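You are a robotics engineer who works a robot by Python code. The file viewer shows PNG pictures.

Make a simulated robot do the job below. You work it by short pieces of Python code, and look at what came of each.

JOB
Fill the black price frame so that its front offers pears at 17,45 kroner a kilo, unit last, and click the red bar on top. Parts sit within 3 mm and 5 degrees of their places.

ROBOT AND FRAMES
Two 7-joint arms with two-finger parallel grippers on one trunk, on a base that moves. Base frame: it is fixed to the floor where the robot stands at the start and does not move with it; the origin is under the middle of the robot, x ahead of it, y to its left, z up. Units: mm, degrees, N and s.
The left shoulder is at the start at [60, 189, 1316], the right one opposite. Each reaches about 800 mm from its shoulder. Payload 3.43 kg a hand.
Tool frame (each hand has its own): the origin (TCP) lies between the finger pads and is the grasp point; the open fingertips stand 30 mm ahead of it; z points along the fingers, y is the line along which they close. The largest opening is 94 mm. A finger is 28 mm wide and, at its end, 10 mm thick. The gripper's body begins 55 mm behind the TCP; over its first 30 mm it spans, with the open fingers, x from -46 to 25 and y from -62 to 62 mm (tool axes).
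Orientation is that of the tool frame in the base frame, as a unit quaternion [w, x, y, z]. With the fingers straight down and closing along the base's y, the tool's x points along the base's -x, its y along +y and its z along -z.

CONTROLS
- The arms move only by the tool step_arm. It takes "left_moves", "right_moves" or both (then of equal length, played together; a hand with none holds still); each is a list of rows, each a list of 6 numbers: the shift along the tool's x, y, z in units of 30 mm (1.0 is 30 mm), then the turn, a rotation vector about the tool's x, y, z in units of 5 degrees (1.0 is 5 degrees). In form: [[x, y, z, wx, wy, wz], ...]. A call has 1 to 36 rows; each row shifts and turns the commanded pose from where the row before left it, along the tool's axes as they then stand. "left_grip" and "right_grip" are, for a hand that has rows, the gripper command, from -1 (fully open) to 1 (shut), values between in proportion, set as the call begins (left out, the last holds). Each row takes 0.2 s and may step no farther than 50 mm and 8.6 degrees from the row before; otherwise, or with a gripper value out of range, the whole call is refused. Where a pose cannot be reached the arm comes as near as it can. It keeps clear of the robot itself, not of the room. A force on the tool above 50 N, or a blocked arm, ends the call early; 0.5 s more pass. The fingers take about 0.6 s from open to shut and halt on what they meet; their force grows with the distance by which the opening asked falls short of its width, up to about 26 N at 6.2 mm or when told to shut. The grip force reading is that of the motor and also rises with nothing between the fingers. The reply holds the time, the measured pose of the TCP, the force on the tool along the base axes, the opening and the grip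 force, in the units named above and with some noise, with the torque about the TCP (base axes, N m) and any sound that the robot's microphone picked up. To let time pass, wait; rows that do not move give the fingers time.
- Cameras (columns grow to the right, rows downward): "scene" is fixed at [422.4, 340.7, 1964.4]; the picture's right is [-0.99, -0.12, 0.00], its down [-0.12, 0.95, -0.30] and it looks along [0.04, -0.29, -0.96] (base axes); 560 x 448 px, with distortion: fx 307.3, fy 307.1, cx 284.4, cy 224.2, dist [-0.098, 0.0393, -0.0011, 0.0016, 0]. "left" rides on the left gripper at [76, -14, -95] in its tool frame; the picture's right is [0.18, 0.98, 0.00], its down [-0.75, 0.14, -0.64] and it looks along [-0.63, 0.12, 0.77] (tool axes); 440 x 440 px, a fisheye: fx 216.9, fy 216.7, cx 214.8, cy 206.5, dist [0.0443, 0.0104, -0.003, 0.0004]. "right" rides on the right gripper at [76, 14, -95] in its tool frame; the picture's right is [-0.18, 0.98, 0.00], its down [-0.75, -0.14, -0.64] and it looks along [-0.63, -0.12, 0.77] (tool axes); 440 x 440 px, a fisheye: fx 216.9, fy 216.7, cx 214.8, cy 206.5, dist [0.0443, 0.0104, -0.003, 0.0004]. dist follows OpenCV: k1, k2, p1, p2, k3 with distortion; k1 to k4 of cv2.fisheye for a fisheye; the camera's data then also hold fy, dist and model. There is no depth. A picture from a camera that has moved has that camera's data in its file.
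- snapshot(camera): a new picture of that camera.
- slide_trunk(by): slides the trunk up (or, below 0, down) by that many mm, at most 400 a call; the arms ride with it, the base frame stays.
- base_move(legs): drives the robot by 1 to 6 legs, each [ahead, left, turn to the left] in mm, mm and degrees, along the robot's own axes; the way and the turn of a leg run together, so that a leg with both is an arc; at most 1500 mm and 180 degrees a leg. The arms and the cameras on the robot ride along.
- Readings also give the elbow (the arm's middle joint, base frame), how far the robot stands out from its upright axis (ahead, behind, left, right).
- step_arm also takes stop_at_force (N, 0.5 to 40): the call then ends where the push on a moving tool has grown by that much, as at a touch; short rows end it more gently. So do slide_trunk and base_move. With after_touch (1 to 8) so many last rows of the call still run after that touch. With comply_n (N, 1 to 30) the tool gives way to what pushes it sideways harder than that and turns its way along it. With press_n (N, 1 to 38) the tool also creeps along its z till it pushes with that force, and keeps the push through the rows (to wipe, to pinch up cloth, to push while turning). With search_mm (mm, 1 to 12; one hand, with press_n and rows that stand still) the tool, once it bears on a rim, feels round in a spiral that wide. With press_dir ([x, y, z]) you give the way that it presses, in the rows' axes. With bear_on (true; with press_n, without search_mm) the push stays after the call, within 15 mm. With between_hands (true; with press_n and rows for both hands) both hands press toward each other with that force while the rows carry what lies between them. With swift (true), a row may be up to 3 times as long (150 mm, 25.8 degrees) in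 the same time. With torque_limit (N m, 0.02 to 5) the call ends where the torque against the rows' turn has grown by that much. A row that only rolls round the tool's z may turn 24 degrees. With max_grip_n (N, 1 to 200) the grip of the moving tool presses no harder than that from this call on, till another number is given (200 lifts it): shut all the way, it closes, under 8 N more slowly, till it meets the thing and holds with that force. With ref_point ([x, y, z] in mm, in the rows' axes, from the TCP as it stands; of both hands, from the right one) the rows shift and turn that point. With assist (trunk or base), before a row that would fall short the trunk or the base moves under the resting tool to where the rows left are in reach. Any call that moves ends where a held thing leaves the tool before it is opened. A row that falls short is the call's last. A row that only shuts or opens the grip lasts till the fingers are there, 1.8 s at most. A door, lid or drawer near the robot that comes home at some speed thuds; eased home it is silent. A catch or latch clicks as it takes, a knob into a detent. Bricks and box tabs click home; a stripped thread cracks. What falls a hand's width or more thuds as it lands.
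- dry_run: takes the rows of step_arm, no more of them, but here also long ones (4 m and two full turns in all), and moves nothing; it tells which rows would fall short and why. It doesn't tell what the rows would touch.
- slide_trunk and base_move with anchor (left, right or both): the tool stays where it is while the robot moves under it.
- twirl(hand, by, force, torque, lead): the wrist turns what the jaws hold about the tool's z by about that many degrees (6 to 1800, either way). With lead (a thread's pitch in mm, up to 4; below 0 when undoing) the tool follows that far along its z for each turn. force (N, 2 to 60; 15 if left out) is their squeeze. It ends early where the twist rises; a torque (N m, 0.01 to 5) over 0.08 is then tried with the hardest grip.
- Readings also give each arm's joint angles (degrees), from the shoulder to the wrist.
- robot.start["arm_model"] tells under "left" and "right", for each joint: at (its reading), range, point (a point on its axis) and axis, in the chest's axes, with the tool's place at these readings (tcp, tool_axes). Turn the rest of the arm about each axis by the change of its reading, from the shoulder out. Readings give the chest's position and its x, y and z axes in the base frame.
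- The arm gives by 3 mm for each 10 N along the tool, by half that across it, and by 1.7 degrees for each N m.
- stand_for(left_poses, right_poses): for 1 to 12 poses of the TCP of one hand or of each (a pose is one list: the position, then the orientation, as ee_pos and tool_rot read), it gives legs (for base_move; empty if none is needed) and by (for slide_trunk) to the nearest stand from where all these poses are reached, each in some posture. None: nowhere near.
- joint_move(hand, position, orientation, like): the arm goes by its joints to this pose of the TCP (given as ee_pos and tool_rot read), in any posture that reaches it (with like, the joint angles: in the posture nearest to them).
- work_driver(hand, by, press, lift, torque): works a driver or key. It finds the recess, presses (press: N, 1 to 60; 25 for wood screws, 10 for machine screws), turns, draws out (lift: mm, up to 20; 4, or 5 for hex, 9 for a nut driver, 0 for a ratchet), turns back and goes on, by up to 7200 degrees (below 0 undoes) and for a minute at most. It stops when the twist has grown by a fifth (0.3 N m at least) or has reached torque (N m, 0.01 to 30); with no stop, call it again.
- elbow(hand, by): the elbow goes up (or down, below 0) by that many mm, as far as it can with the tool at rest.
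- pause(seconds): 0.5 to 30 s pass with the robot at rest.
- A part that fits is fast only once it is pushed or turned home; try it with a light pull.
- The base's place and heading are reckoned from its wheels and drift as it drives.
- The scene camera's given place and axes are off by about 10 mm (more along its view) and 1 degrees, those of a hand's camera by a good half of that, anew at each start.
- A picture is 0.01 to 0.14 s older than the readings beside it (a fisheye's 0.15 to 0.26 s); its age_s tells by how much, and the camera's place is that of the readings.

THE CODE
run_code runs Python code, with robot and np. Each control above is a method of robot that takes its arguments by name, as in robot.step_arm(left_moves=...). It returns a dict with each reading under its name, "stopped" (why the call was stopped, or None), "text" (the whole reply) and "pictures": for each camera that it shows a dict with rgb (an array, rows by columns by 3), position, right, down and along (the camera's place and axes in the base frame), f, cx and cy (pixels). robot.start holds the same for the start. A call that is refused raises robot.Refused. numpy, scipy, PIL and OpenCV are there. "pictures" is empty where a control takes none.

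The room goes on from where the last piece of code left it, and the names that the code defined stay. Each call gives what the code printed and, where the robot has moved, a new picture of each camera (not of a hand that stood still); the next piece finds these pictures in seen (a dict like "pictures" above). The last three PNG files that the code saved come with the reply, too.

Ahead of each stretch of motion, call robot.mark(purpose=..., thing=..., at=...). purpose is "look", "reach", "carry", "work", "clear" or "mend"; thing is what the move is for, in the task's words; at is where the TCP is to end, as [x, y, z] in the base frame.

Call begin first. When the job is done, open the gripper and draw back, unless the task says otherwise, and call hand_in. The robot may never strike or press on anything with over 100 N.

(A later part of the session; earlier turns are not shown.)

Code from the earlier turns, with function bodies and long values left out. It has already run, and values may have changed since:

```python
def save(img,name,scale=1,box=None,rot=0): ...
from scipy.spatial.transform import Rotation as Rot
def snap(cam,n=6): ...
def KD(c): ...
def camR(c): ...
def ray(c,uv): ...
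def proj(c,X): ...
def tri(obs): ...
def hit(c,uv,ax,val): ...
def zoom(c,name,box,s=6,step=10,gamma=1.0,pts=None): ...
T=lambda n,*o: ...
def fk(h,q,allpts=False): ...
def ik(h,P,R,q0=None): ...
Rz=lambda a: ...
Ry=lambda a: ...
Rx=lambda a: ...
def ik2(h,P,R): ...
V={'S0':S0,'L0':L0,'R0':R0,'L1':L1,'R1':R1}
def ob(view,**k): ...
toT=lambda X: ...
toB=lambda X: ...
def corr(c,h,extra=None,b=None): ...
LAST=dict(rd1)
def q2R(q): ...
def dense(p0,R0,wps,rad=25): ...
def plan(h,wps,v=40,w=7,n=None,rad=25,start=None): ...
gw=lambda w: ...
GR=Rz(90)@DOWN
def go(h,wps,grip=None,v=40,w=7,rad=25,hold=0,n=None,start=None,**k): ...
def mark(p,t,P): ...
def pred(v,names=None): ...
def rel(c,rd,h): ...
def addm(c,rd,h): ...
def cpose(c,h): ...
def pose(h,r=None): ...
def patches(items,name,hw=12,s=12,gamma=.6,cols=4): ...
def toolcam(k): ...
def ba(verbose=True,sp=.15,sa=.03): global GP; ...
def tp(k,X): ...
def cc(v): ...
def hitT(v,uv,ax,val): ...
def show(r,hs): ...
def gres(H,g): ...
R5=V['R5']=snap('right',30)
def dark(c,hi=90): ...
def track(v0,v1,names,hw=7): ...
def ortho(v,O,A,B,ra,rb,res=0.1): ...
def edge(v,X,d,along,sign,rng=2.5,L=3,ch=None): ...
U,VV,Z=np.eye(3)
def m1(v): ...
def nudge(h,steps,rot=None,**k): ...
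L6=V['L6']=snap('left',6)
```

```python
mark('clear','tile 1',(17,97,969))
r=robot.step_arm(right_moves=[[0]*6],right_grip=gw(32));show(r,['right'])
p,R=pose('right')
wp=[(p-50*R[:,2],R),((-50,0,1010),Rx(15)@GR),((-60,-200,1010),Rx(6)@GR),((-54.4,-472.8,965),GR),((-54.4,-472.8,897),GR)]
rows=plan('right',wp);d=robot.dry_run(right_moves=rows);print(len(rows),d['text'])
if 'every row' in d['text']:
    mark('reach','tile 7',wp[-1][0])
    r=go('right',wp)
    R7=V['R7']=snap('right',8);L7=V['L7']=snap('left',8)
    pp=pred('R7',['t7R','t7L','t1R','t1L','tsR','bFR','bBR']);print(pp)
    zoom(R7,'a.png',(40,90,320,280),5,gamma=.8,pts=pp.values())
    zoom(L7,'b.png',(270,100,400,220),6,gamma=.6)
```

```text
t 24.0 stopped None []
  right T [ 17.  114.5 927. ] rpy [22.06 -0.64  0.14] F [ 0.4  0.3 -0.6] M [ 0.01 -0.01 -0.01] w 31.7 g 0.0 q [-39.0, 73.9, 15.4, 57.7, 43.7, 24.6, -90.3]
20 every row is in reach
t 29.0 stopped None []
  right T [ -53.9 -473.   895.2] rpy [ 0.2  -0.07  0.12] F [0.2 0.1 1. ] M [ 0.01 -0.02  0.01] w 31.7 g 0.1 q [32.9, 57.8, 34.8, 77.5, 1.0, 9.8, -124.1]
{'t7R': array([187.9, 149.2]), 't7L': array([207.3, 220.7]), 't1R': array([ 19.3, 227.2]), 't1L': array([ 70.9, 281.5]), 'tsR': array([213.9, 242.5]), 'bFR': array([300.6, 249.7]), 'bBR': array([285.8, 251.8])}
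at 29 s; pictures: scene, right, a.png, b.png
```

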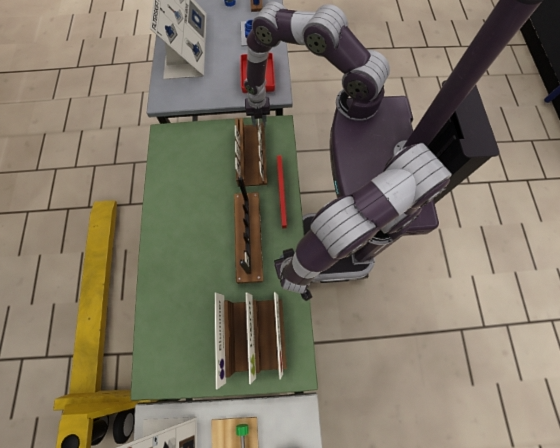

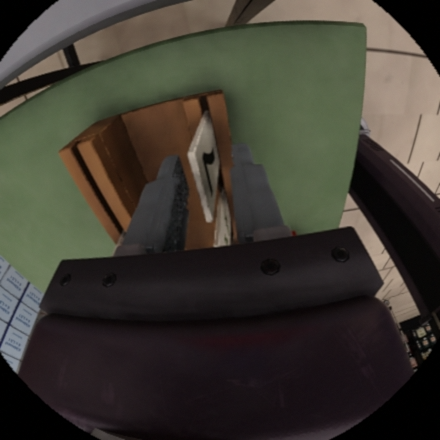

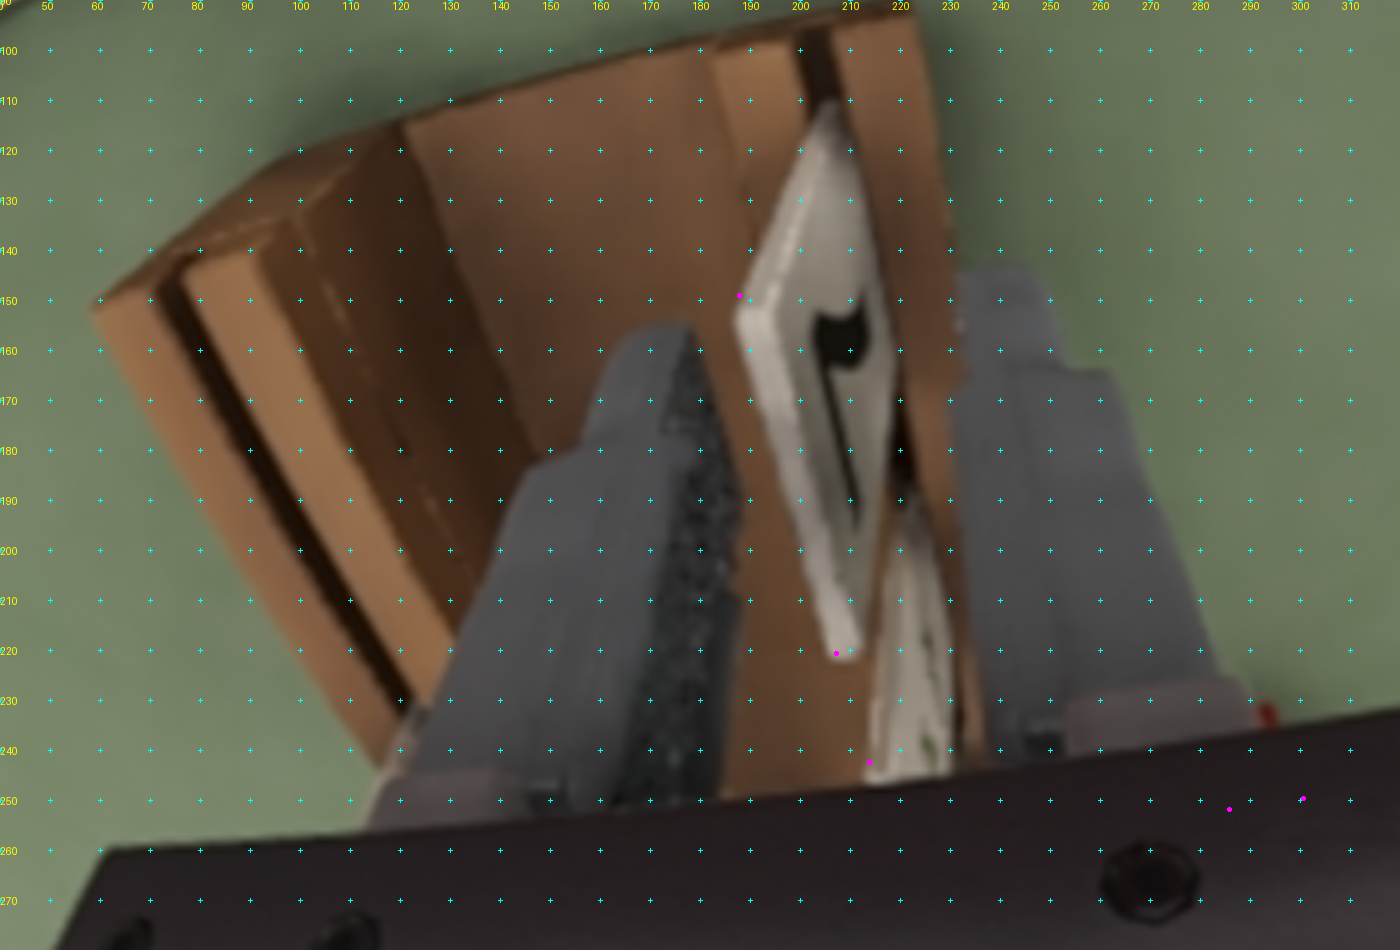

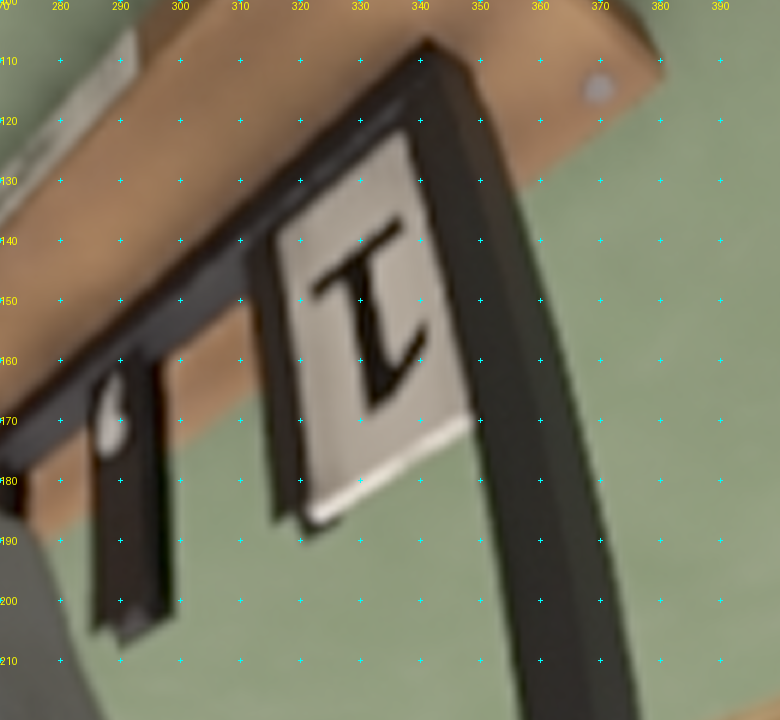

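```python
g=[hitT('R7',uv,2,815) for uv in [(198.5,98.5),(206.3,97)]];tt=[hitT('R7',uv,2,886.6) for uv in [(190.7,151.2),(209,222)]];print(g,tt)
ob('R7',t7R=(190.7,151.2),t7L=(209,222),gA=(57.8,151.5),gB=(70.5,147.5))
p,R=pose('right');du=(g[0][0]+g[1][0])/2-p[0];print(du)
r=nudge('right',[(np.clip(du,-2,2),0,0)]+[(0,0,0)]*3,right_grip=1)
p,R=pose('right');off7=(tt[0][1]+tt[1][1])/2-p[1];dz7=p[2]-886.6;print(off7,dz7)
RI=Ry(-0.8)@GR
wp=[(p+(0,0,50),GR),((-70,-455,995),GR),((-66,-300,1025),GR),((-50,-40,1030),GR),((17,67-off7,1030),RI),((17,67-off7,917+8+80+dz7),RI)]
rows=plan('right',wp);d=robot.dry_run(right_moves=rows);print(len(rows),d['text'])
if 'every row' in d['text'] and 5<r['right_width']<8 and r['right_finger_force']>20:
    mark('carry','tile 7',(17,67,925))
    r=go('right',wp)
    R8=V['R8']=snap('right',16);L8=V['L8']=snap('left',10)
    zoom(R8,'a.png',(160,50,260,190),9,gamma=.5)
    zoom(L8,'b.png',(270,150,350,260),9,gamma=.6)
```

```text
[array([ -52.1, -508.8,  815. ]), array([ -58.3, -508.7,  815. ])] [array([ -50. , -496.7,  886.6]), array([ -49.3, -446.2,  886.6])]
-1.3000225880287033
t 29.9 stopped None []
  right T [ -56.2 -473.4  896.3] rpy [ 0.21 -0.18  0.06] F [0.1 0.2 0.9] M [0. 0. 0.] w 2.7 g 26.0 q [33.1, 57.5, 34.9, 77.8, 0.9, 9.8, -124.2]
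1.9542700064008613 9.721536869858824
19 every row is in reach
at 30 s; pictures: scene, right
```

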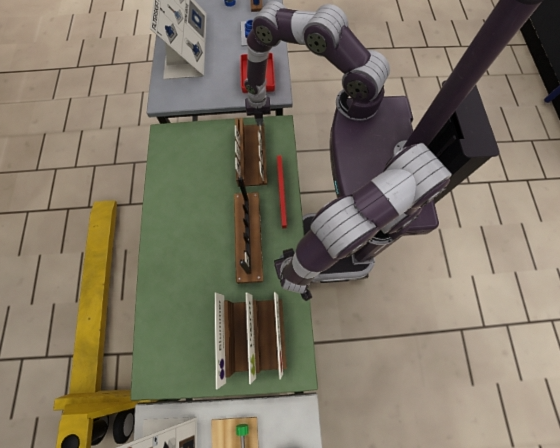

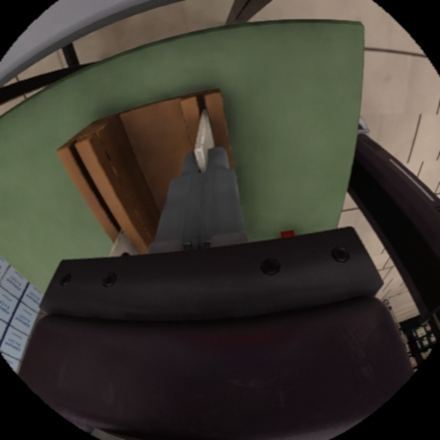

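```python
R8=V['R8']=snap('right',16)
zoom(R8,'a.png',(160,90,260,255),8,gamma=.6)
zoom(R5,'b.png',(160,90,260,255),8,gamma=.6)
zoom(R5,'c.png',(340,150,440,300),8,gamma=.6)
```

```text
at 30 s; pictures: a.png, b.png, c.png
```

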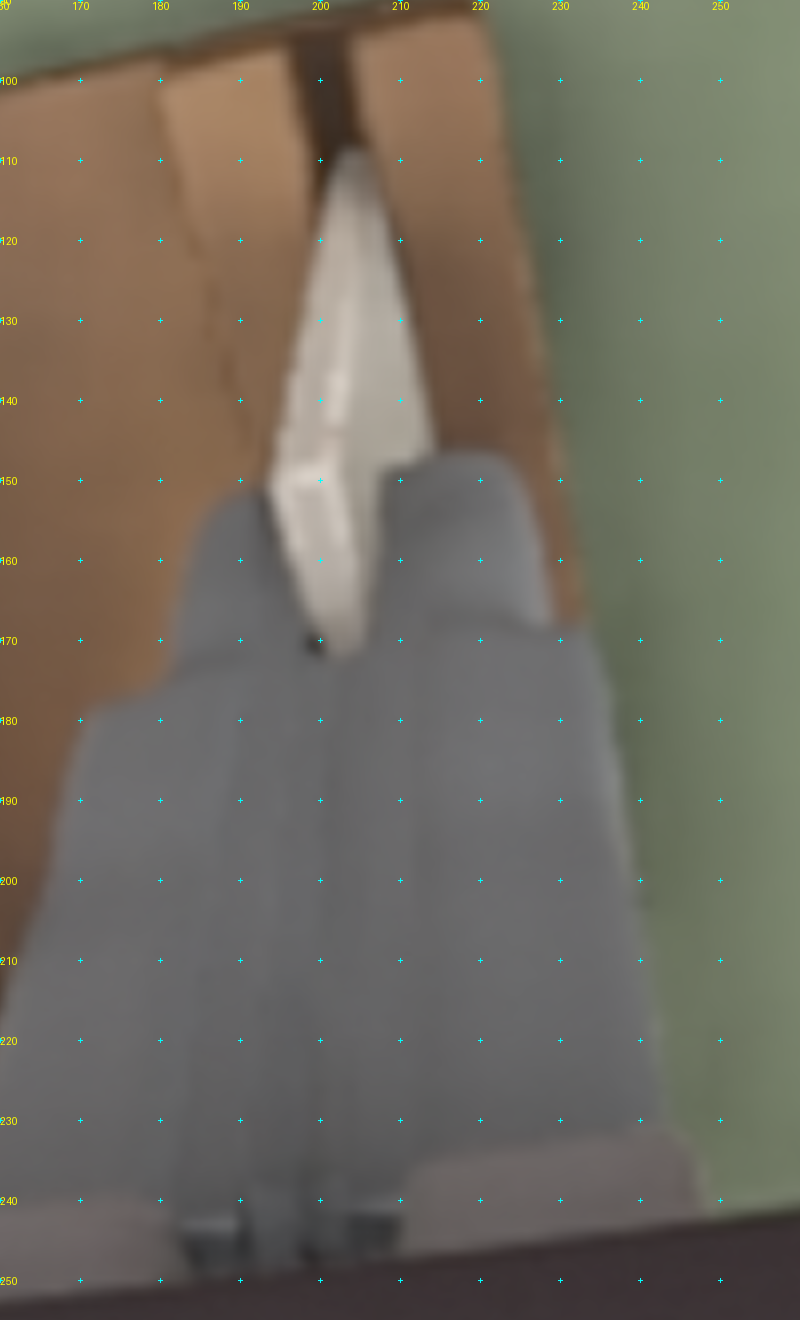

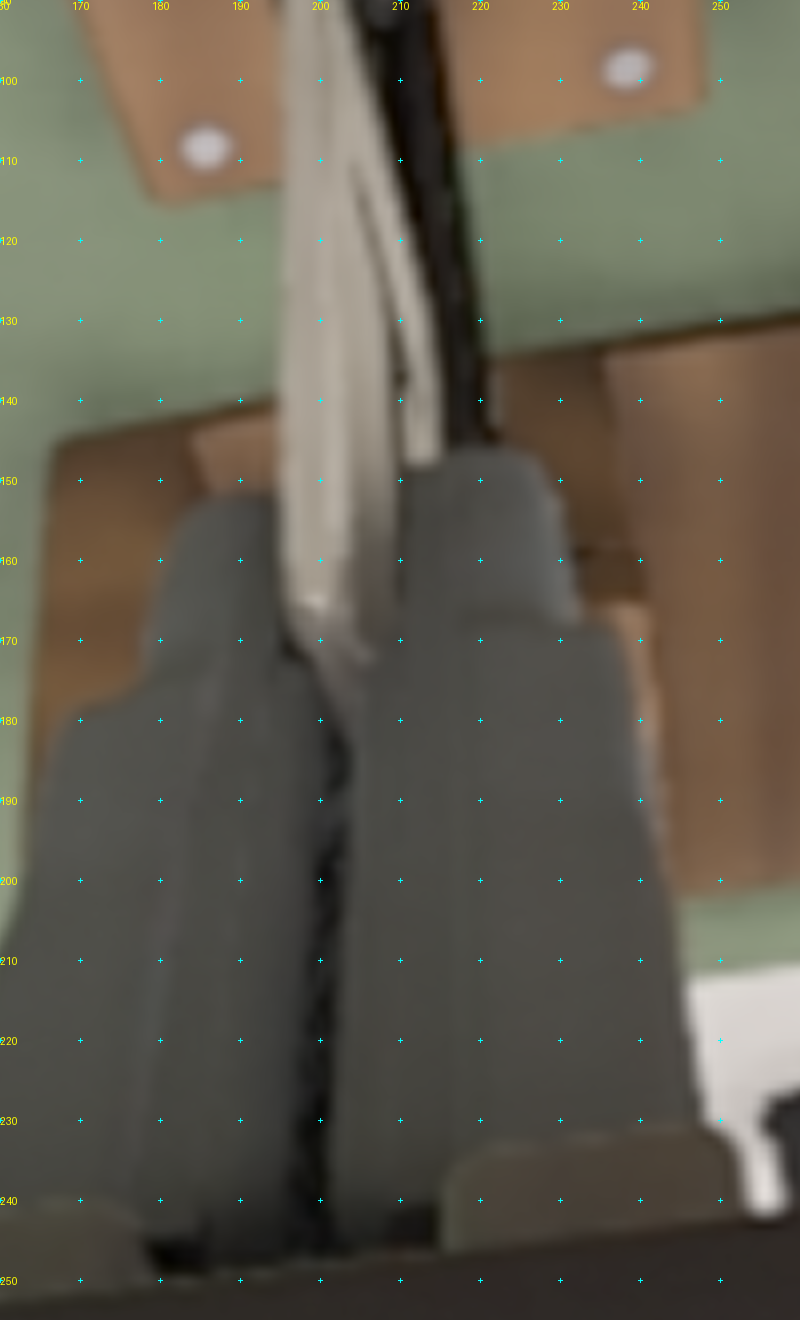

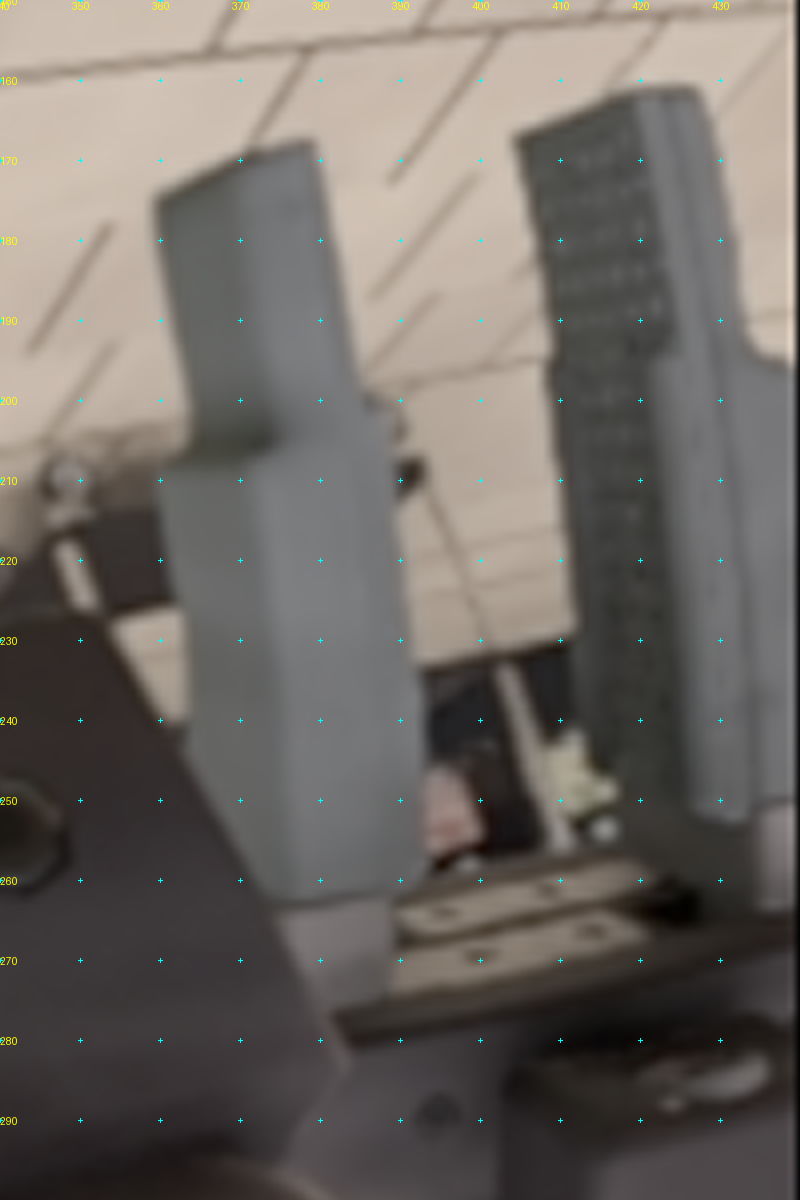

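```python
mark('carry','tile 7',(17,67,925))
p,R=pose('right')
r=go('right',[(p+(0,0,30),R)],v=25)
c=snap('right',3)
def same(a,b,box):
    x0,y0,x1,y1=box;A=a['flt'][y0:y1,x0:x1,2].ravel();B=b['flt'][y0:y1,x0:x1,2].ravel();return np.corrcoef(A,B)[0,1]
s=same(c,R8,(188,115,218,175));print(s)
if s>.9:
    wp=[(p+(-3,0,60),GR),((-72,-455,995),GR),((-66,-300,1025),GR),((-50,-60,1030),GR),((17,40,1030),RI),((17,67-off7,917+8+80+dz7),RI)]
    r=go('right',wp)
    R9=V['R9']=snap('right',16);L9=V['L9']=snap('left',10)
    zoom(R9,'a.png',(160,30,260,180),8,gamma=.5)
    zoom(L9,'b.png',(270,150,350,260),9,gamma=.6)
```

```text
t 30.9 stopped None []
  right T [ -56.3 -472.2  927.2] rpy [ 0.22 -0.11  0.02] F [-0.4  0.3 -0.6] M [-0.02 -0.01  0.01] w 2.7 g 26.1 q [33.0, 51.5, 35.3, 82.4, 0.8, 10.8, -124.1]
0.9703780105502182
t 35.6 stopped None []
  right T [  18.    63.7 1012.6] rpy [-0.24 -1.09  0.19] F [-0.2 -1.1 -0.2] M [ 0.   -0.03 -0.03] w 2.7 g 25.5 q [-41.5, 60.1, 17.2, 61.2, -1.3, 40.8, -47.7]
at 36 s; pictures: scene, right, a.png, b.png
```

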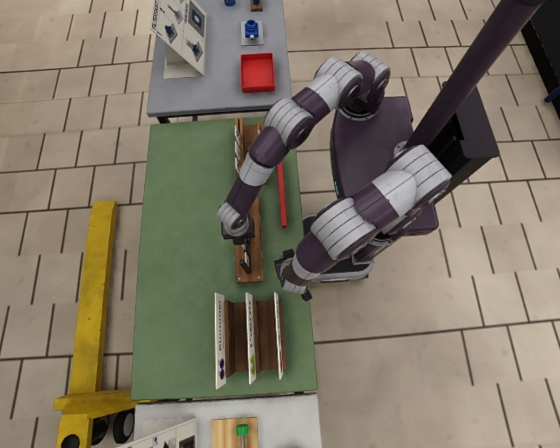

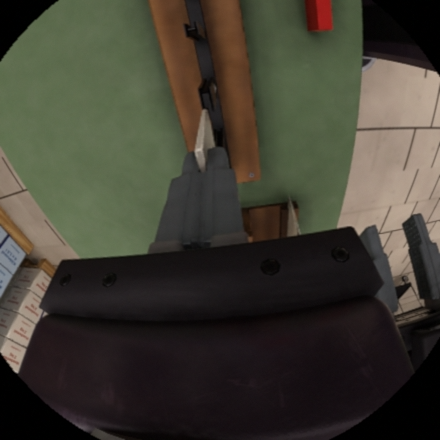

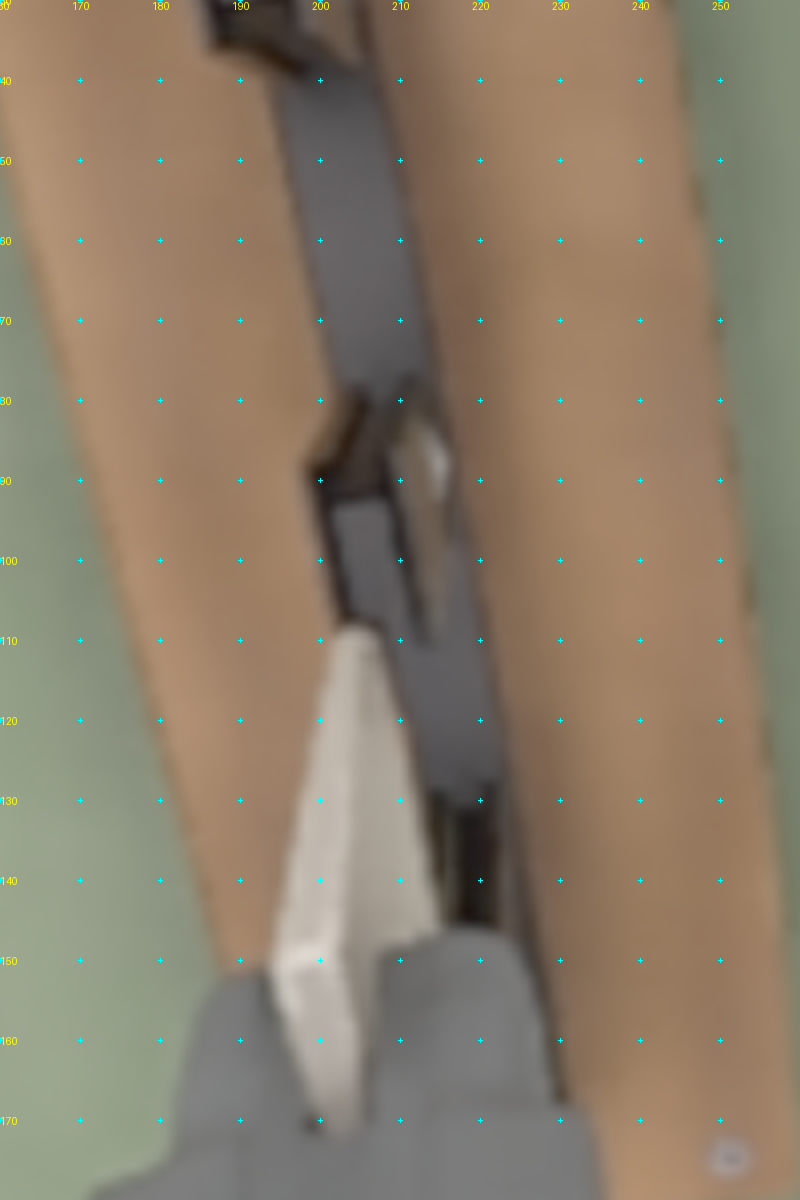

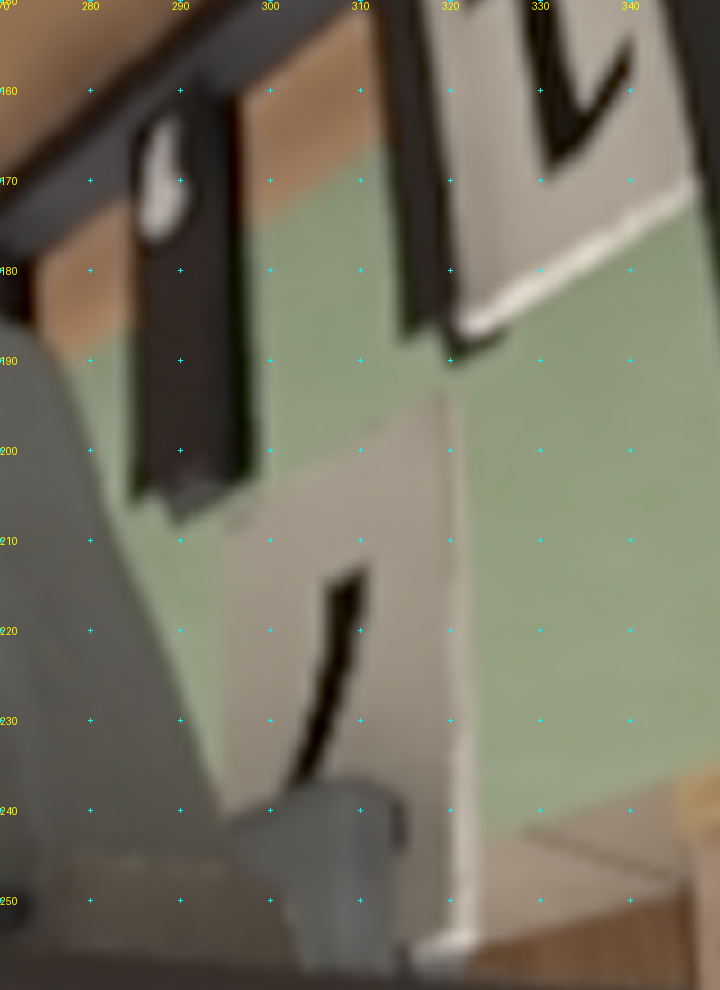

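```python
def mt(v,off,dz):
    p,R=cpose(V[v],'right');zb=p[2]-80-dz;vn=p[1]+off-25;print(p.round(1),'zb',zb,'vn',vn)
    print('tile near edge back',[(z,edge(v,(p[0]+2.5,vn,zb+z),U,Z,-1,ch=(0,0,1))) for z in (8,15,25,35,45,55,65,74)])
    print('tile bottom front',[(d,edge(v,(p[0]-1.5,vn+d,zb),U,VV,1,ch=(0,0,1))) for d in (6,16,26,36,44)])
    return zb,vn
zb,vn=mt('R9',off7,dz7)
print('rail front',[(v_,edge('R9',(9,v_,836),U,VV,1,ch=(-1,0,1))) for v_ in (-10,10,60,75)])
print('rail back',[(v_,edge('R9',(25,v_,836),U,VV,-1,ch=(-1,0,1))) for v_ in (-15,-5,5,15)])
print('d2 web near',[hitT('R9',uv,2,917) for uv in [(201.5,93),(208.3,92)]],edge('R9',(17,28,917),VV,U,1,L=1))
print('tile near corner',hitT('R9',(204.3,108),2,zb),edge('R9',(18,vn,zb),VV,U,1,L=.7))
print(toT(tri([(cc('R9'),(204.3,108)),(cc('L9'),(295,208.3))])[0]).round(1))
print('tile front corners in L9',[hitT('L9',uv,0,16.5) for uv in [(294.3,207.8),(319.6,192.5),(320.5,253)]],'d1',hitT('L9',(314.3,188.5),0,10.5))
print('left edge',[(z,edge('L9',(20.5,91,z),VV,Z,-1,ch=(1,-1,0))) for z in (930,945,960,975,990)])
print('right edge',[(z,edge('L9',(16.5,41,z),VV,Z,1,ch=(1,-1,0))) for z in (930,940,950,960,970)])
```

```text
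[  18.    63.7 1012.6] zb 922.8411449582563 vn 40.65296677986356
tile near edge back [(8, (22.13, 31)), (15, (22.33, 31)), (25, (21.88, 38)), (35, (21.83, 38)), (45, (21.63, 42)), (55, (21.28, 51)), (65, (21.03, 57)), (74, (20.88, 57))]
tile bottom front [(6, (17.38, 29)), (16, (17.23, 39)), (26, (17.23, 41)), (36, (17.33, 6)), (44, (14.23, -1))]
rail front [(-10, (8.9, 7)), (10, (8.8, 8)), (60, (9.0, 9)), (75, (9.1, 8))]
rail back [(-15, (24.9, 13)), (-5, (25.05, 13)), (5, (25.05, 12)), (15, (25.05, 12))]
d2 web near [array([ 19.8,  26. , 917. ]), array([ 14.1,  26.2, 917. ])] (26.5, 18)
tile near corner [ 19.5  38.  922.8] (39.0, 26)
[ 19.3  37.5 924.8]
tile front corners in L9 [array([ 16.5,  38.9, 925.4]), array([ 16.5,  90.4, 924.2]), array([  16.5,   87.6, 1002.5])] d1 [ 10.5  87.2 918.9]
left edge [(930, (88.6, 5)), (945, (88.75, 5)), (960, (88.5, 5)), (975, (88.5, 5)), (990, (88.8, 2))]
right edge [(930, (39.85, 3)), (940, (40.5, 3)), (950, (39.6, 3)), (960, (39.9, 3)), (970, (40.75, 1))]
at 36 s; pictures: none, as the robot has not moved
```

```python
r=nudge('right',[(-1.1,.6,-1),(0,0,-2),(0,0,-3),(0,0,-4),(0,0,-5),(0,0,-8)],rot=(.2,1.05,-.1),stop_at_force=5)
if not r['stopped']:
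    dz=pose('right')[0][2]-932
    r=nudge('right',[(0,0,-dz/4)]*4+[(0,0,-3)]+[(0,0,-2)]*4,stop_at_force=4)
L6=V['L6']=snap('left',6)
zoom(L6,'b.png',(270,110,370,260),6,gamma=.6)
```

```text
t 37.1 stopped stopped in row 5 (right hand): the force on the tool changed by as much as was asked; the commanded pose now lies on the row's line, as far along as the tool got ["stopped in row 5 (right hand): the force on the tool changed by as much as was asked; the commanded pose now lies on the row's line, as far along as the tool got"]
  right T [  17.1   66.  1007.7] rpy [0.32 0.02 0.03] F [-0.5  0.4  0.1] M [ 0.06 -0.    0.01] w 2.7 g 25.9 q [-41.2, 61.3, 16.9, 60.3, 0.4, 41.3, -49.3]
at 37 s; pictures: scene, right, b.png
```

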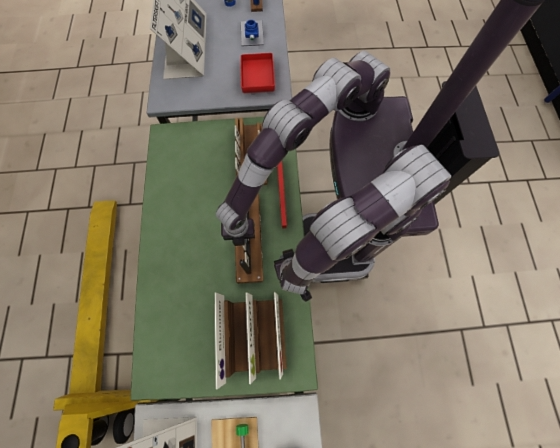

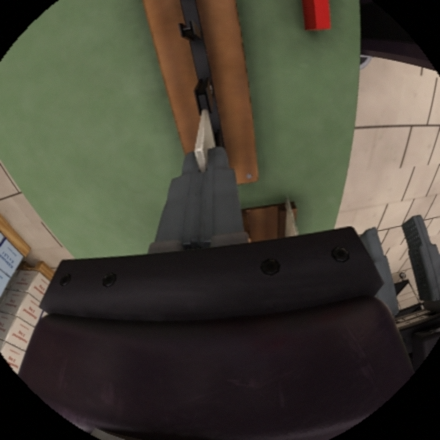

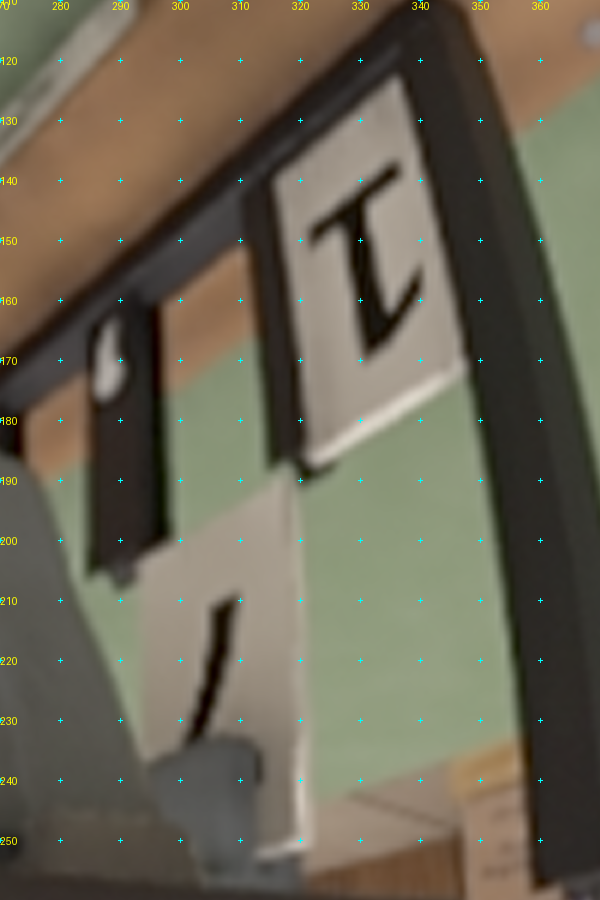

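```python
R10=V['R10']=snap('right',20);L10=V['L10']=snap('left',20)
zb,vn=mt('R10',off7,dz7)
print('rail front',[(v_,edge('R10',(9,v_,836),U,VV,1,ch=(-1,0,1))) for v_ in (-10,10,60,75)])
print('d2 web near',edge('R10',(17,28,917),VV,U,1,L=1),'tile near',edge('R10',(17,vn-1,zb),VV,U,1,L=.7))
print('L: tile left edge',[(z,edge('L10',(19,91,z),VV,Z,-1,ch=(1,-1,0))) for z in (930,945,960,975)])
print('L: tile right edge',[(z,edge('L10',(15,41,z),VV,Z,1,ch=(1,-1,0))) for z in (930,940,950,960)])
print('L: d1 right flange',[(z,edge('L10',(11.4,88.5,z),VV,Z,-1)) for z in (880,895,910)])
print('L: d2 left back flange',[(z,edge('L10',(22.4,44.5,z),VV,Z,1)) for z in (880,895,905)])
print('L: d2 right front flange',[(z,edge('L10',(11.4,23,z),VV,Z,-1)) for z in (880,895,905)])
zoom(dark(R10,140),'a.png',(185,75,235,150),14,step=5,gamma=.7)
zoom(L10,'b.png',(280,175,335,220),16,step=5,gamma=.5)
print(LAST['robot x, y, heading'],LAST['chest position'])
```

```text
[  17.1   66.  1007.7] zb 918.0050406455475 vn 42.95136600987294
tile near edge back [(8, (19.4, 50)), (15, (19.35, 33)), (25, (19.3, 36)), (35, (19.65, 42)), (45, (19.45, 42)), (55, (19.4, 53)), (65, (19.4, 57)), (74, (19.5, 61))]
tile bottom front [(6, (14.6, 33)), (16, (14.6, 43)), (26, (14.45, 41)), (36, (14.55, 13)), (44, (13.05, -1))]
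rail front [(-10, (8.55, 8)), (10, (8.55, 8)), (60, (8.95, 8)), (75, (8.75, 8))]
d2 web near (29.45, 17) tile near (41.9, 28)
L: tile left edge [(930, (89.6, 4)), (945, (89.6, 5)), (960, (89.5, 5)), (975, (89.65, 5))]
L: tile right edge [(930, (39.65, 4)), (940, (40.8, 4)), (950, (40.7, 4)), (960, (41.65, 3))]
L: d1 right flange [(880, (88.55, 21)), (895, (88.6, 23)), (910, (88.1, 26))]
L: d2 left back flange [(880, (43.75, 16)), (895, (44.2, 17)), (905, (44.65, 20))]
L: d2 right front flange [(880, (21.85, 12)), (895, (21.8, 16)), (905, (21.95, 16))]
[186.0, -138.0, 10.4] [186.9, -135.4, 1317.3]
at 37 s; pictures: a.png, b.png
```

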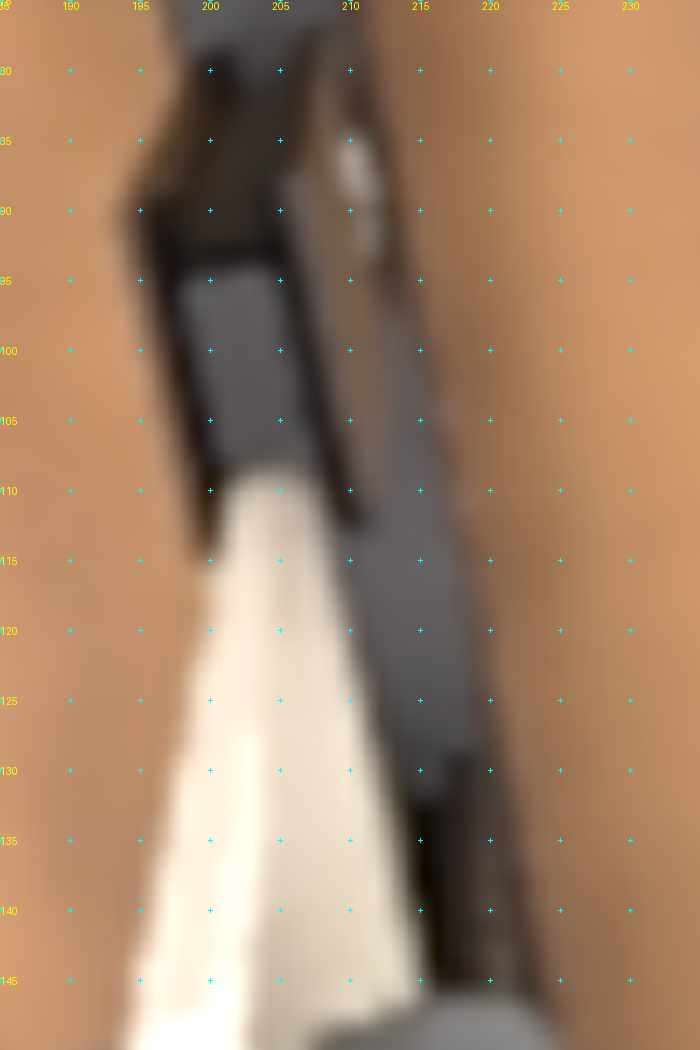

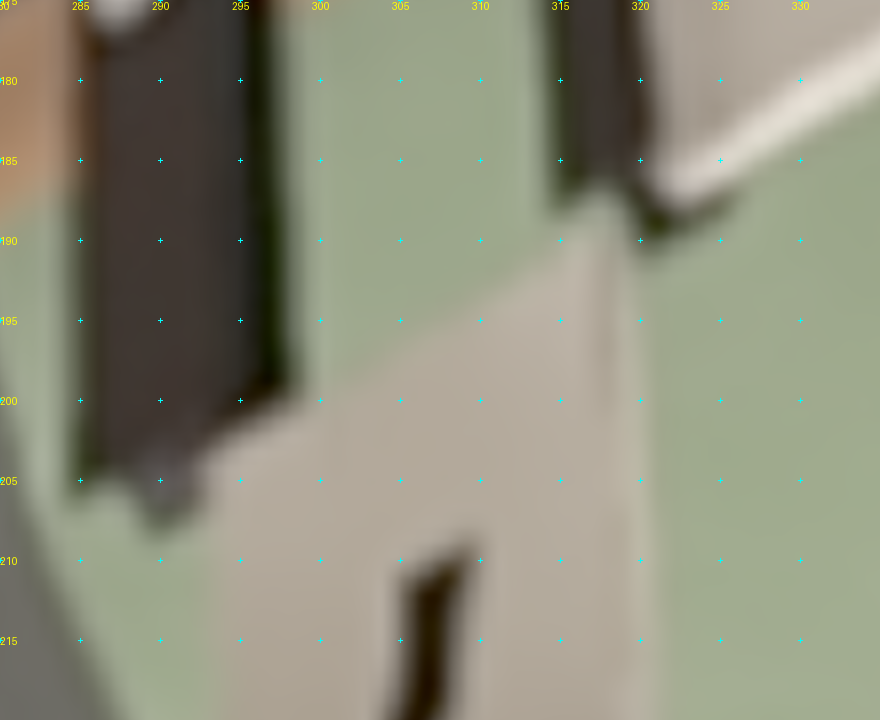

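```python
r=nudge('right',[(-.2,1.2,.6),(0,.9,0),(0,0,-2),(0,0,-3),(0,0,-5),(0,0,-8)],stop_at_force=5)
if not r['stopped']:
    dz=pose('right')[0][2]-932
    r=nudge('right',[(0,0,-dz/4)]*4+[(0,0,-3)]+[(0,0,-2)]*4,stop_at_force=4)
L6=V['L6']=snap('left',6)
zoom(L6,'b.png',(270,110,370,260),6,gamma=.6)
```

```text
t 38.9 stopped None []
  right T [ 18.   66.2 990.6] rpy [0.27 0.01 0.01] F [ 0.7 -0.2  0.3] M [-0.03  0.02 -0.02] w 2.7 g 26.0 q [-41.4, 64.1, 16.8, 58.4, 0.3, 40.6, -49.1]
t 42.5 stopped stopped in row 8 (right hand): the force on the tool changed by as much as was asked; the commanded pose now lies on the row's line, as far along as the tool got ["stopped in row 8 (right hand): the force on the tool changed by as much as was asked; the commanded pose now lies on the row's line, as far along as the tool got"]
  right T [ 16.4  67.4 926.9] rpy [ 0.22  0.04 -0.09] F [ 0.3 -0.1 -0.3] M [-0.04  0.01 -0.01] w 2.7 g 26.4 q [-41.4, 75.2, 15.5, 50.6, 0.3, 38.6, -49.0]
at 42 s; pictures: scene, right, b.png
```

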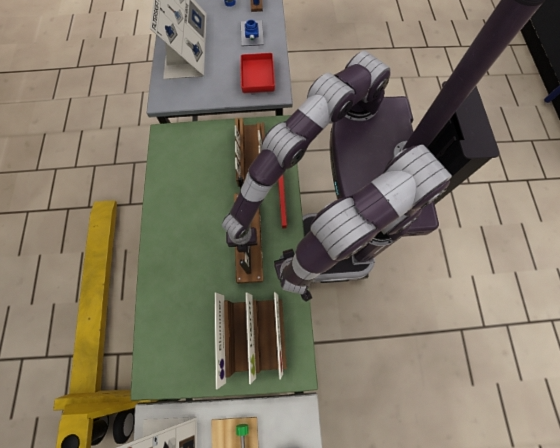

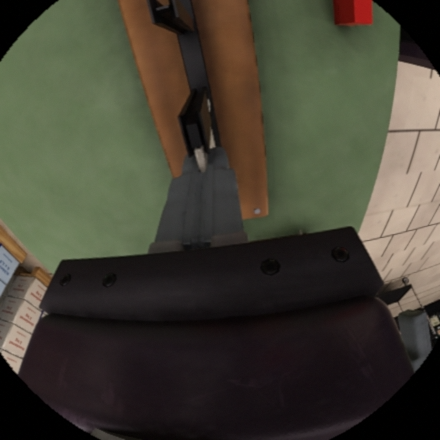

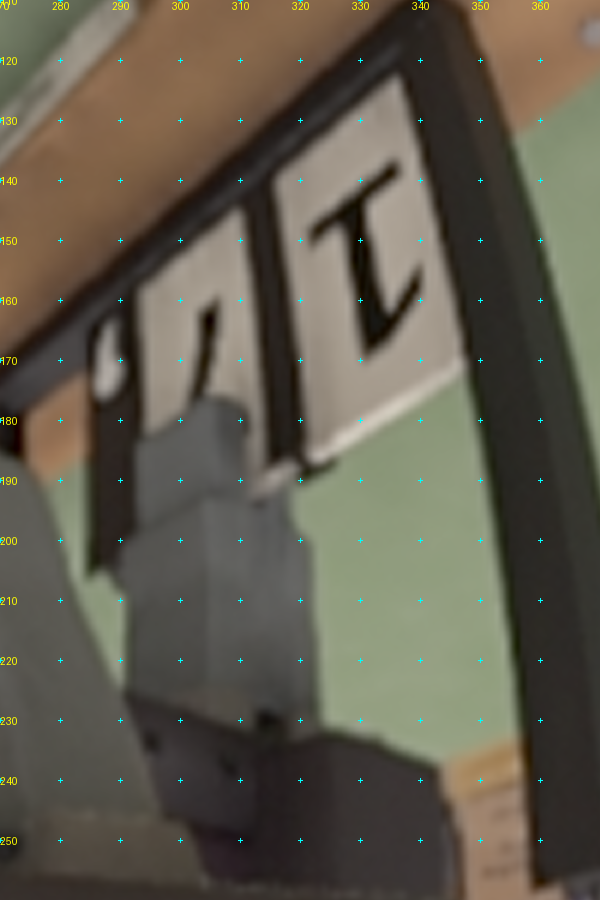

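```python
mark('clear','tile 7',(17,67,975))
r=robot.step_arm(right_moves=[[0]*6],right_grip=gw(32));show(r,['right'])
p,R=pose('right')
wp=[(p+(0,0,50),GR),((68,-40,1015),GR),((72,-190,1015),GR),((35.3,-252.2,990),GR),((35.3,-252.2,939.5),GR)]
rows=plan('right',wp);d=robot.dry_run(right_moves=rows);print(len(rows),d['text'])
if 'every row' in d['text']:
    mark('reach','tile 4',wp[-1][0])
    r=go('right',wp)
    R11=V['R11']=snap('right',8);L11=V['L11']=snap('left',8)
    pp=pred('R11',['t4R','tkR','tkL','t5R','t5L','t2L','t2R']);print(pp)
    zoom(R11,'a.png',(130,10,350,240),5,gamma=.8,pts=pp.values())
    zoom(L11,'b.png',(270,100,400,220),6,gamma=.6)
```

```text
t 43.0 stopped None []
  right T [ 16.3  67.5 926.8] rpy [ 0.16  0.09 -0.09] F [ 0.3  0.5 -0.1] M [-0.   -0.02  0.02] w 31.8 g 0.1 q [-41.4, 75.3, 15.4, 50.5, 0.3, 38.8, -49.0]
13 every row is in reach
t 46.7 stopped None []
  right T [  34.4 -252.7  941.1] rpy [-0.15  0.06 -0.03] F [ 0.2 -0.2 -0.2] M [-0.01 -0.02  0.04] w 31.8 g 0.2 q [-2.7, 52.4, 32.6, 77.7, -0.7, 17.3, -86.8]
{'t4R': array([184.7, 147.5]), 'tkR': array([144.6,   1.2]), 'tkL': array([172.8, 105.7]), 't5R': array([315.9, 105.4]), 't5L': array([313.8, 167.3]), 't2L': array([317. ,  74.6]), 't2R': array([311.9,  -3.6])}
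at 47 s; pictures: scene, right, a.png, b.png
```

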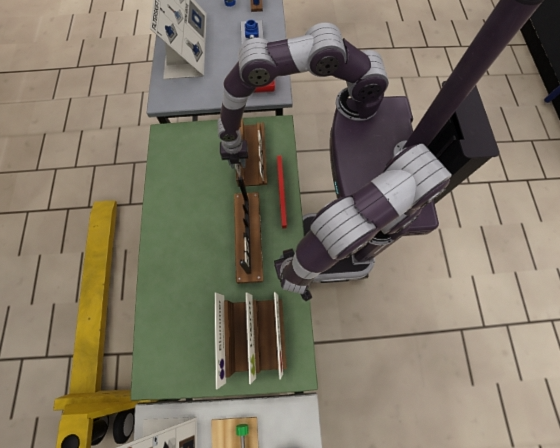

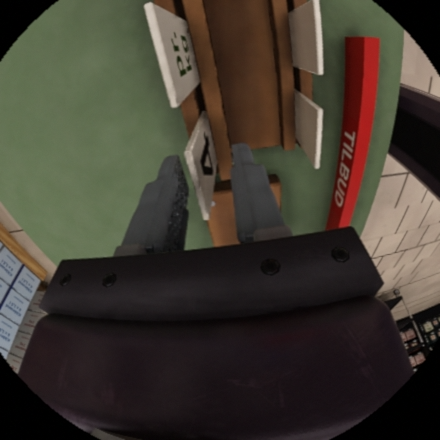

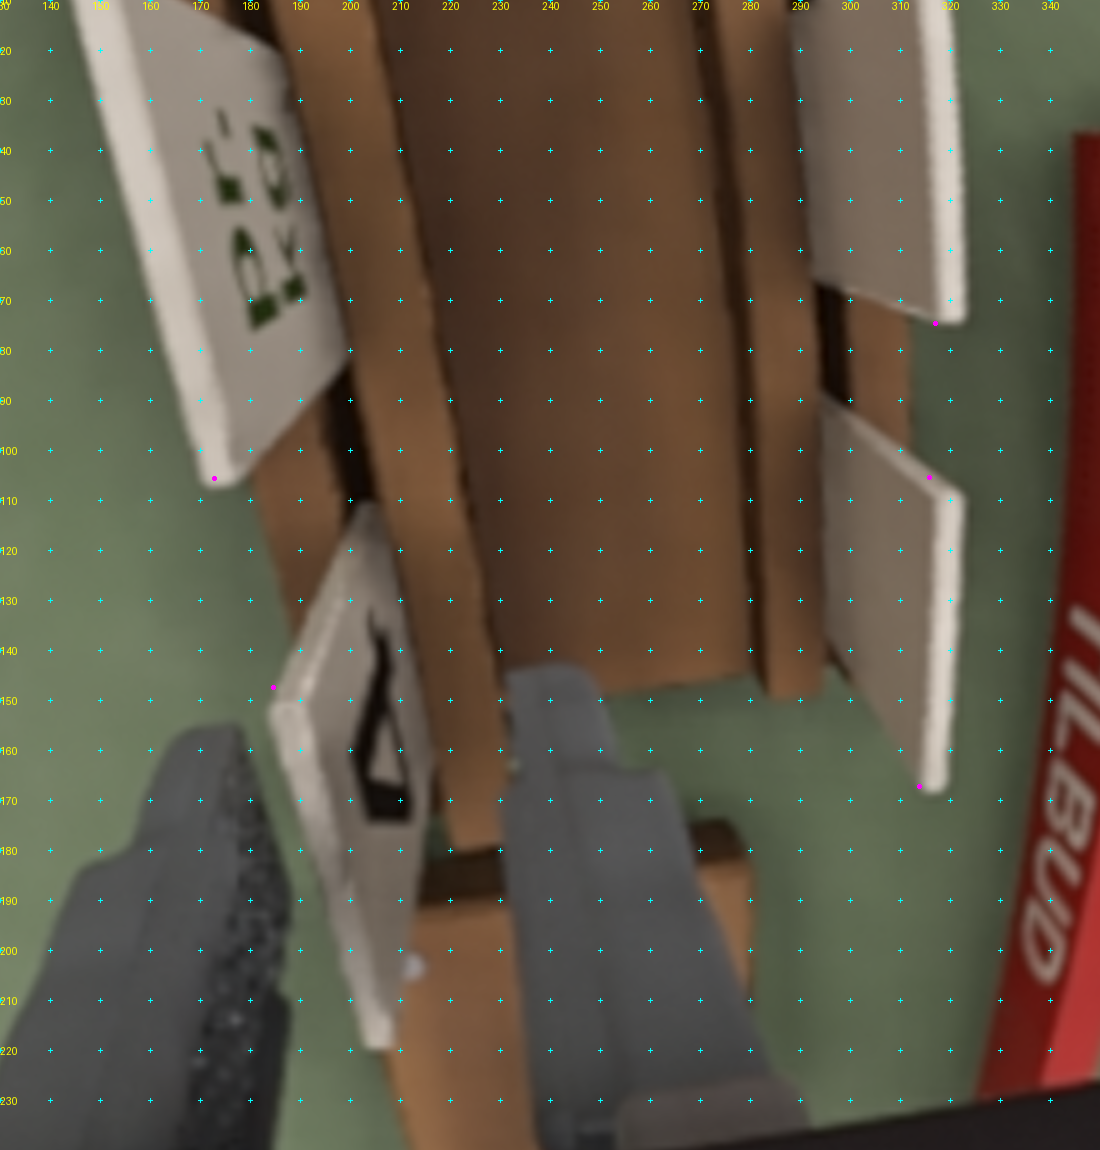

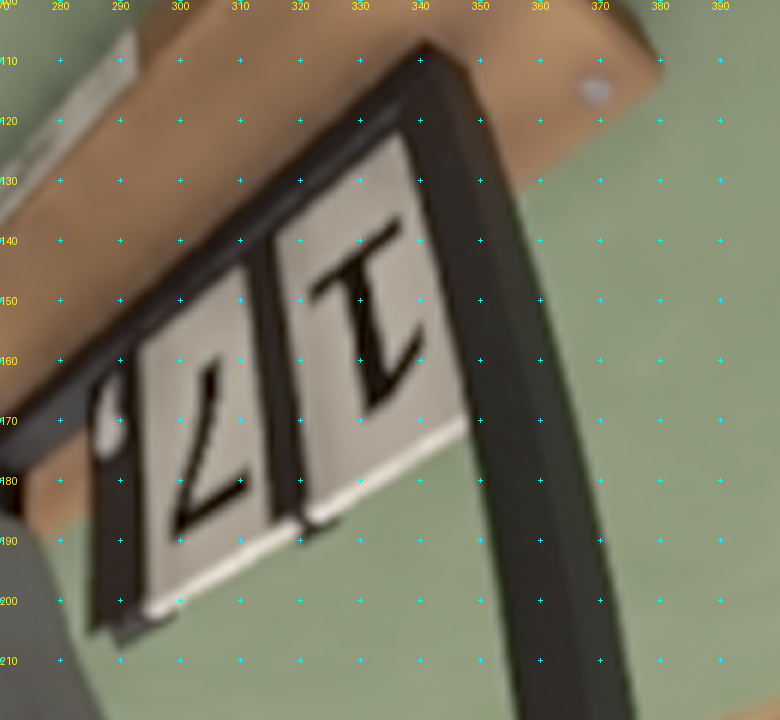

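```python
g=[hitT('R11',uv,2,857) for uv in [(196,100),(203.8,100)]];tt=[hitT('R11',uv,2,928.6) for uv in [(187.3,150.3),(205.8,219.8)]];print(g,tt)
ob('R11',t4R=(187.3,150.3),tkL=(173.7,106.8),t2L=(320.3,74.5),t5R=(320.2,108.3),t5L=(316.6,168.6))
p,R=pose('right');du=(g[0][0]+g[1][0])/2-p[0];print(du)
r=nudge('right',[(np.clip(du,-2,2),0,-1.5)]+[(0,0,0)]*3,right_grip=1)
p,R=pose('right');off4=(tt[0][1]+tt[1][1])/2-p[1]-1;dz4=p[2]-928.6;print(off4,dz4)
wp=[(p+(0,0,50),GR),((58,p[1]+10,1030),GR),((62,-90,1032),GR),((17,-10,1030),GR),((17,1-off4,917+7+80+dz4),GR)]
rows=plan('right',wp);d=robot.dry_run(right_moves=rows);print(len(rows),d['text'])
if 'every row' in d['text'] and 2<r['right_width']<4 and r['right_finger_force']>20:
    mark('carry','tile 4',(17,1,928))
    r=go('right',wp,v=35)
    R12=V['R12']=snap('right',24);L12=V['L12']=snap('left',16)
    zoom(dark(R12,160),'a.png',(175,20,245,180),8,step=5,gamma=.7)
    zoom(L12,'b.png',(250,170,330,260),9,gamma=.6)
```

```text
[array([  38.6, -287.4,  857. ]), array([  32.5, -286.2,  857. ])] [array([  40.7, -275.7,  928.6]), array([  41.5, -224.9,  928.6])]
1.1276292247030284
t 47.6 stopped None []
  right T [  36.2 -252.3  940.1] rpy [-0.13  0.05 -0.05] F [-0.1 -0.7  1.8] M [-0.03  0.04  0.03] w 3.0 g 26.3 q [-2.8, 53.0, 32.3, 77.0, -0.7, 17.8, -86.7]
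0.9725894493970486 11.510630856286866
11 every row is in reach
t 51.0 stopped None []
  right T [  19.2   -1.  1015.4] rpy [-0.04 -0.07 -0.14] F [ 0.8  0.1 -0.5] M [ 0.03 -0.02 -0.01] w 3.0 g 25.5 q [-35.2, 51.4, 23.8, 70.4, -0.1, 34.3, -54.8]
at 51 s; pictures: scene, right, a.png, b.png
```

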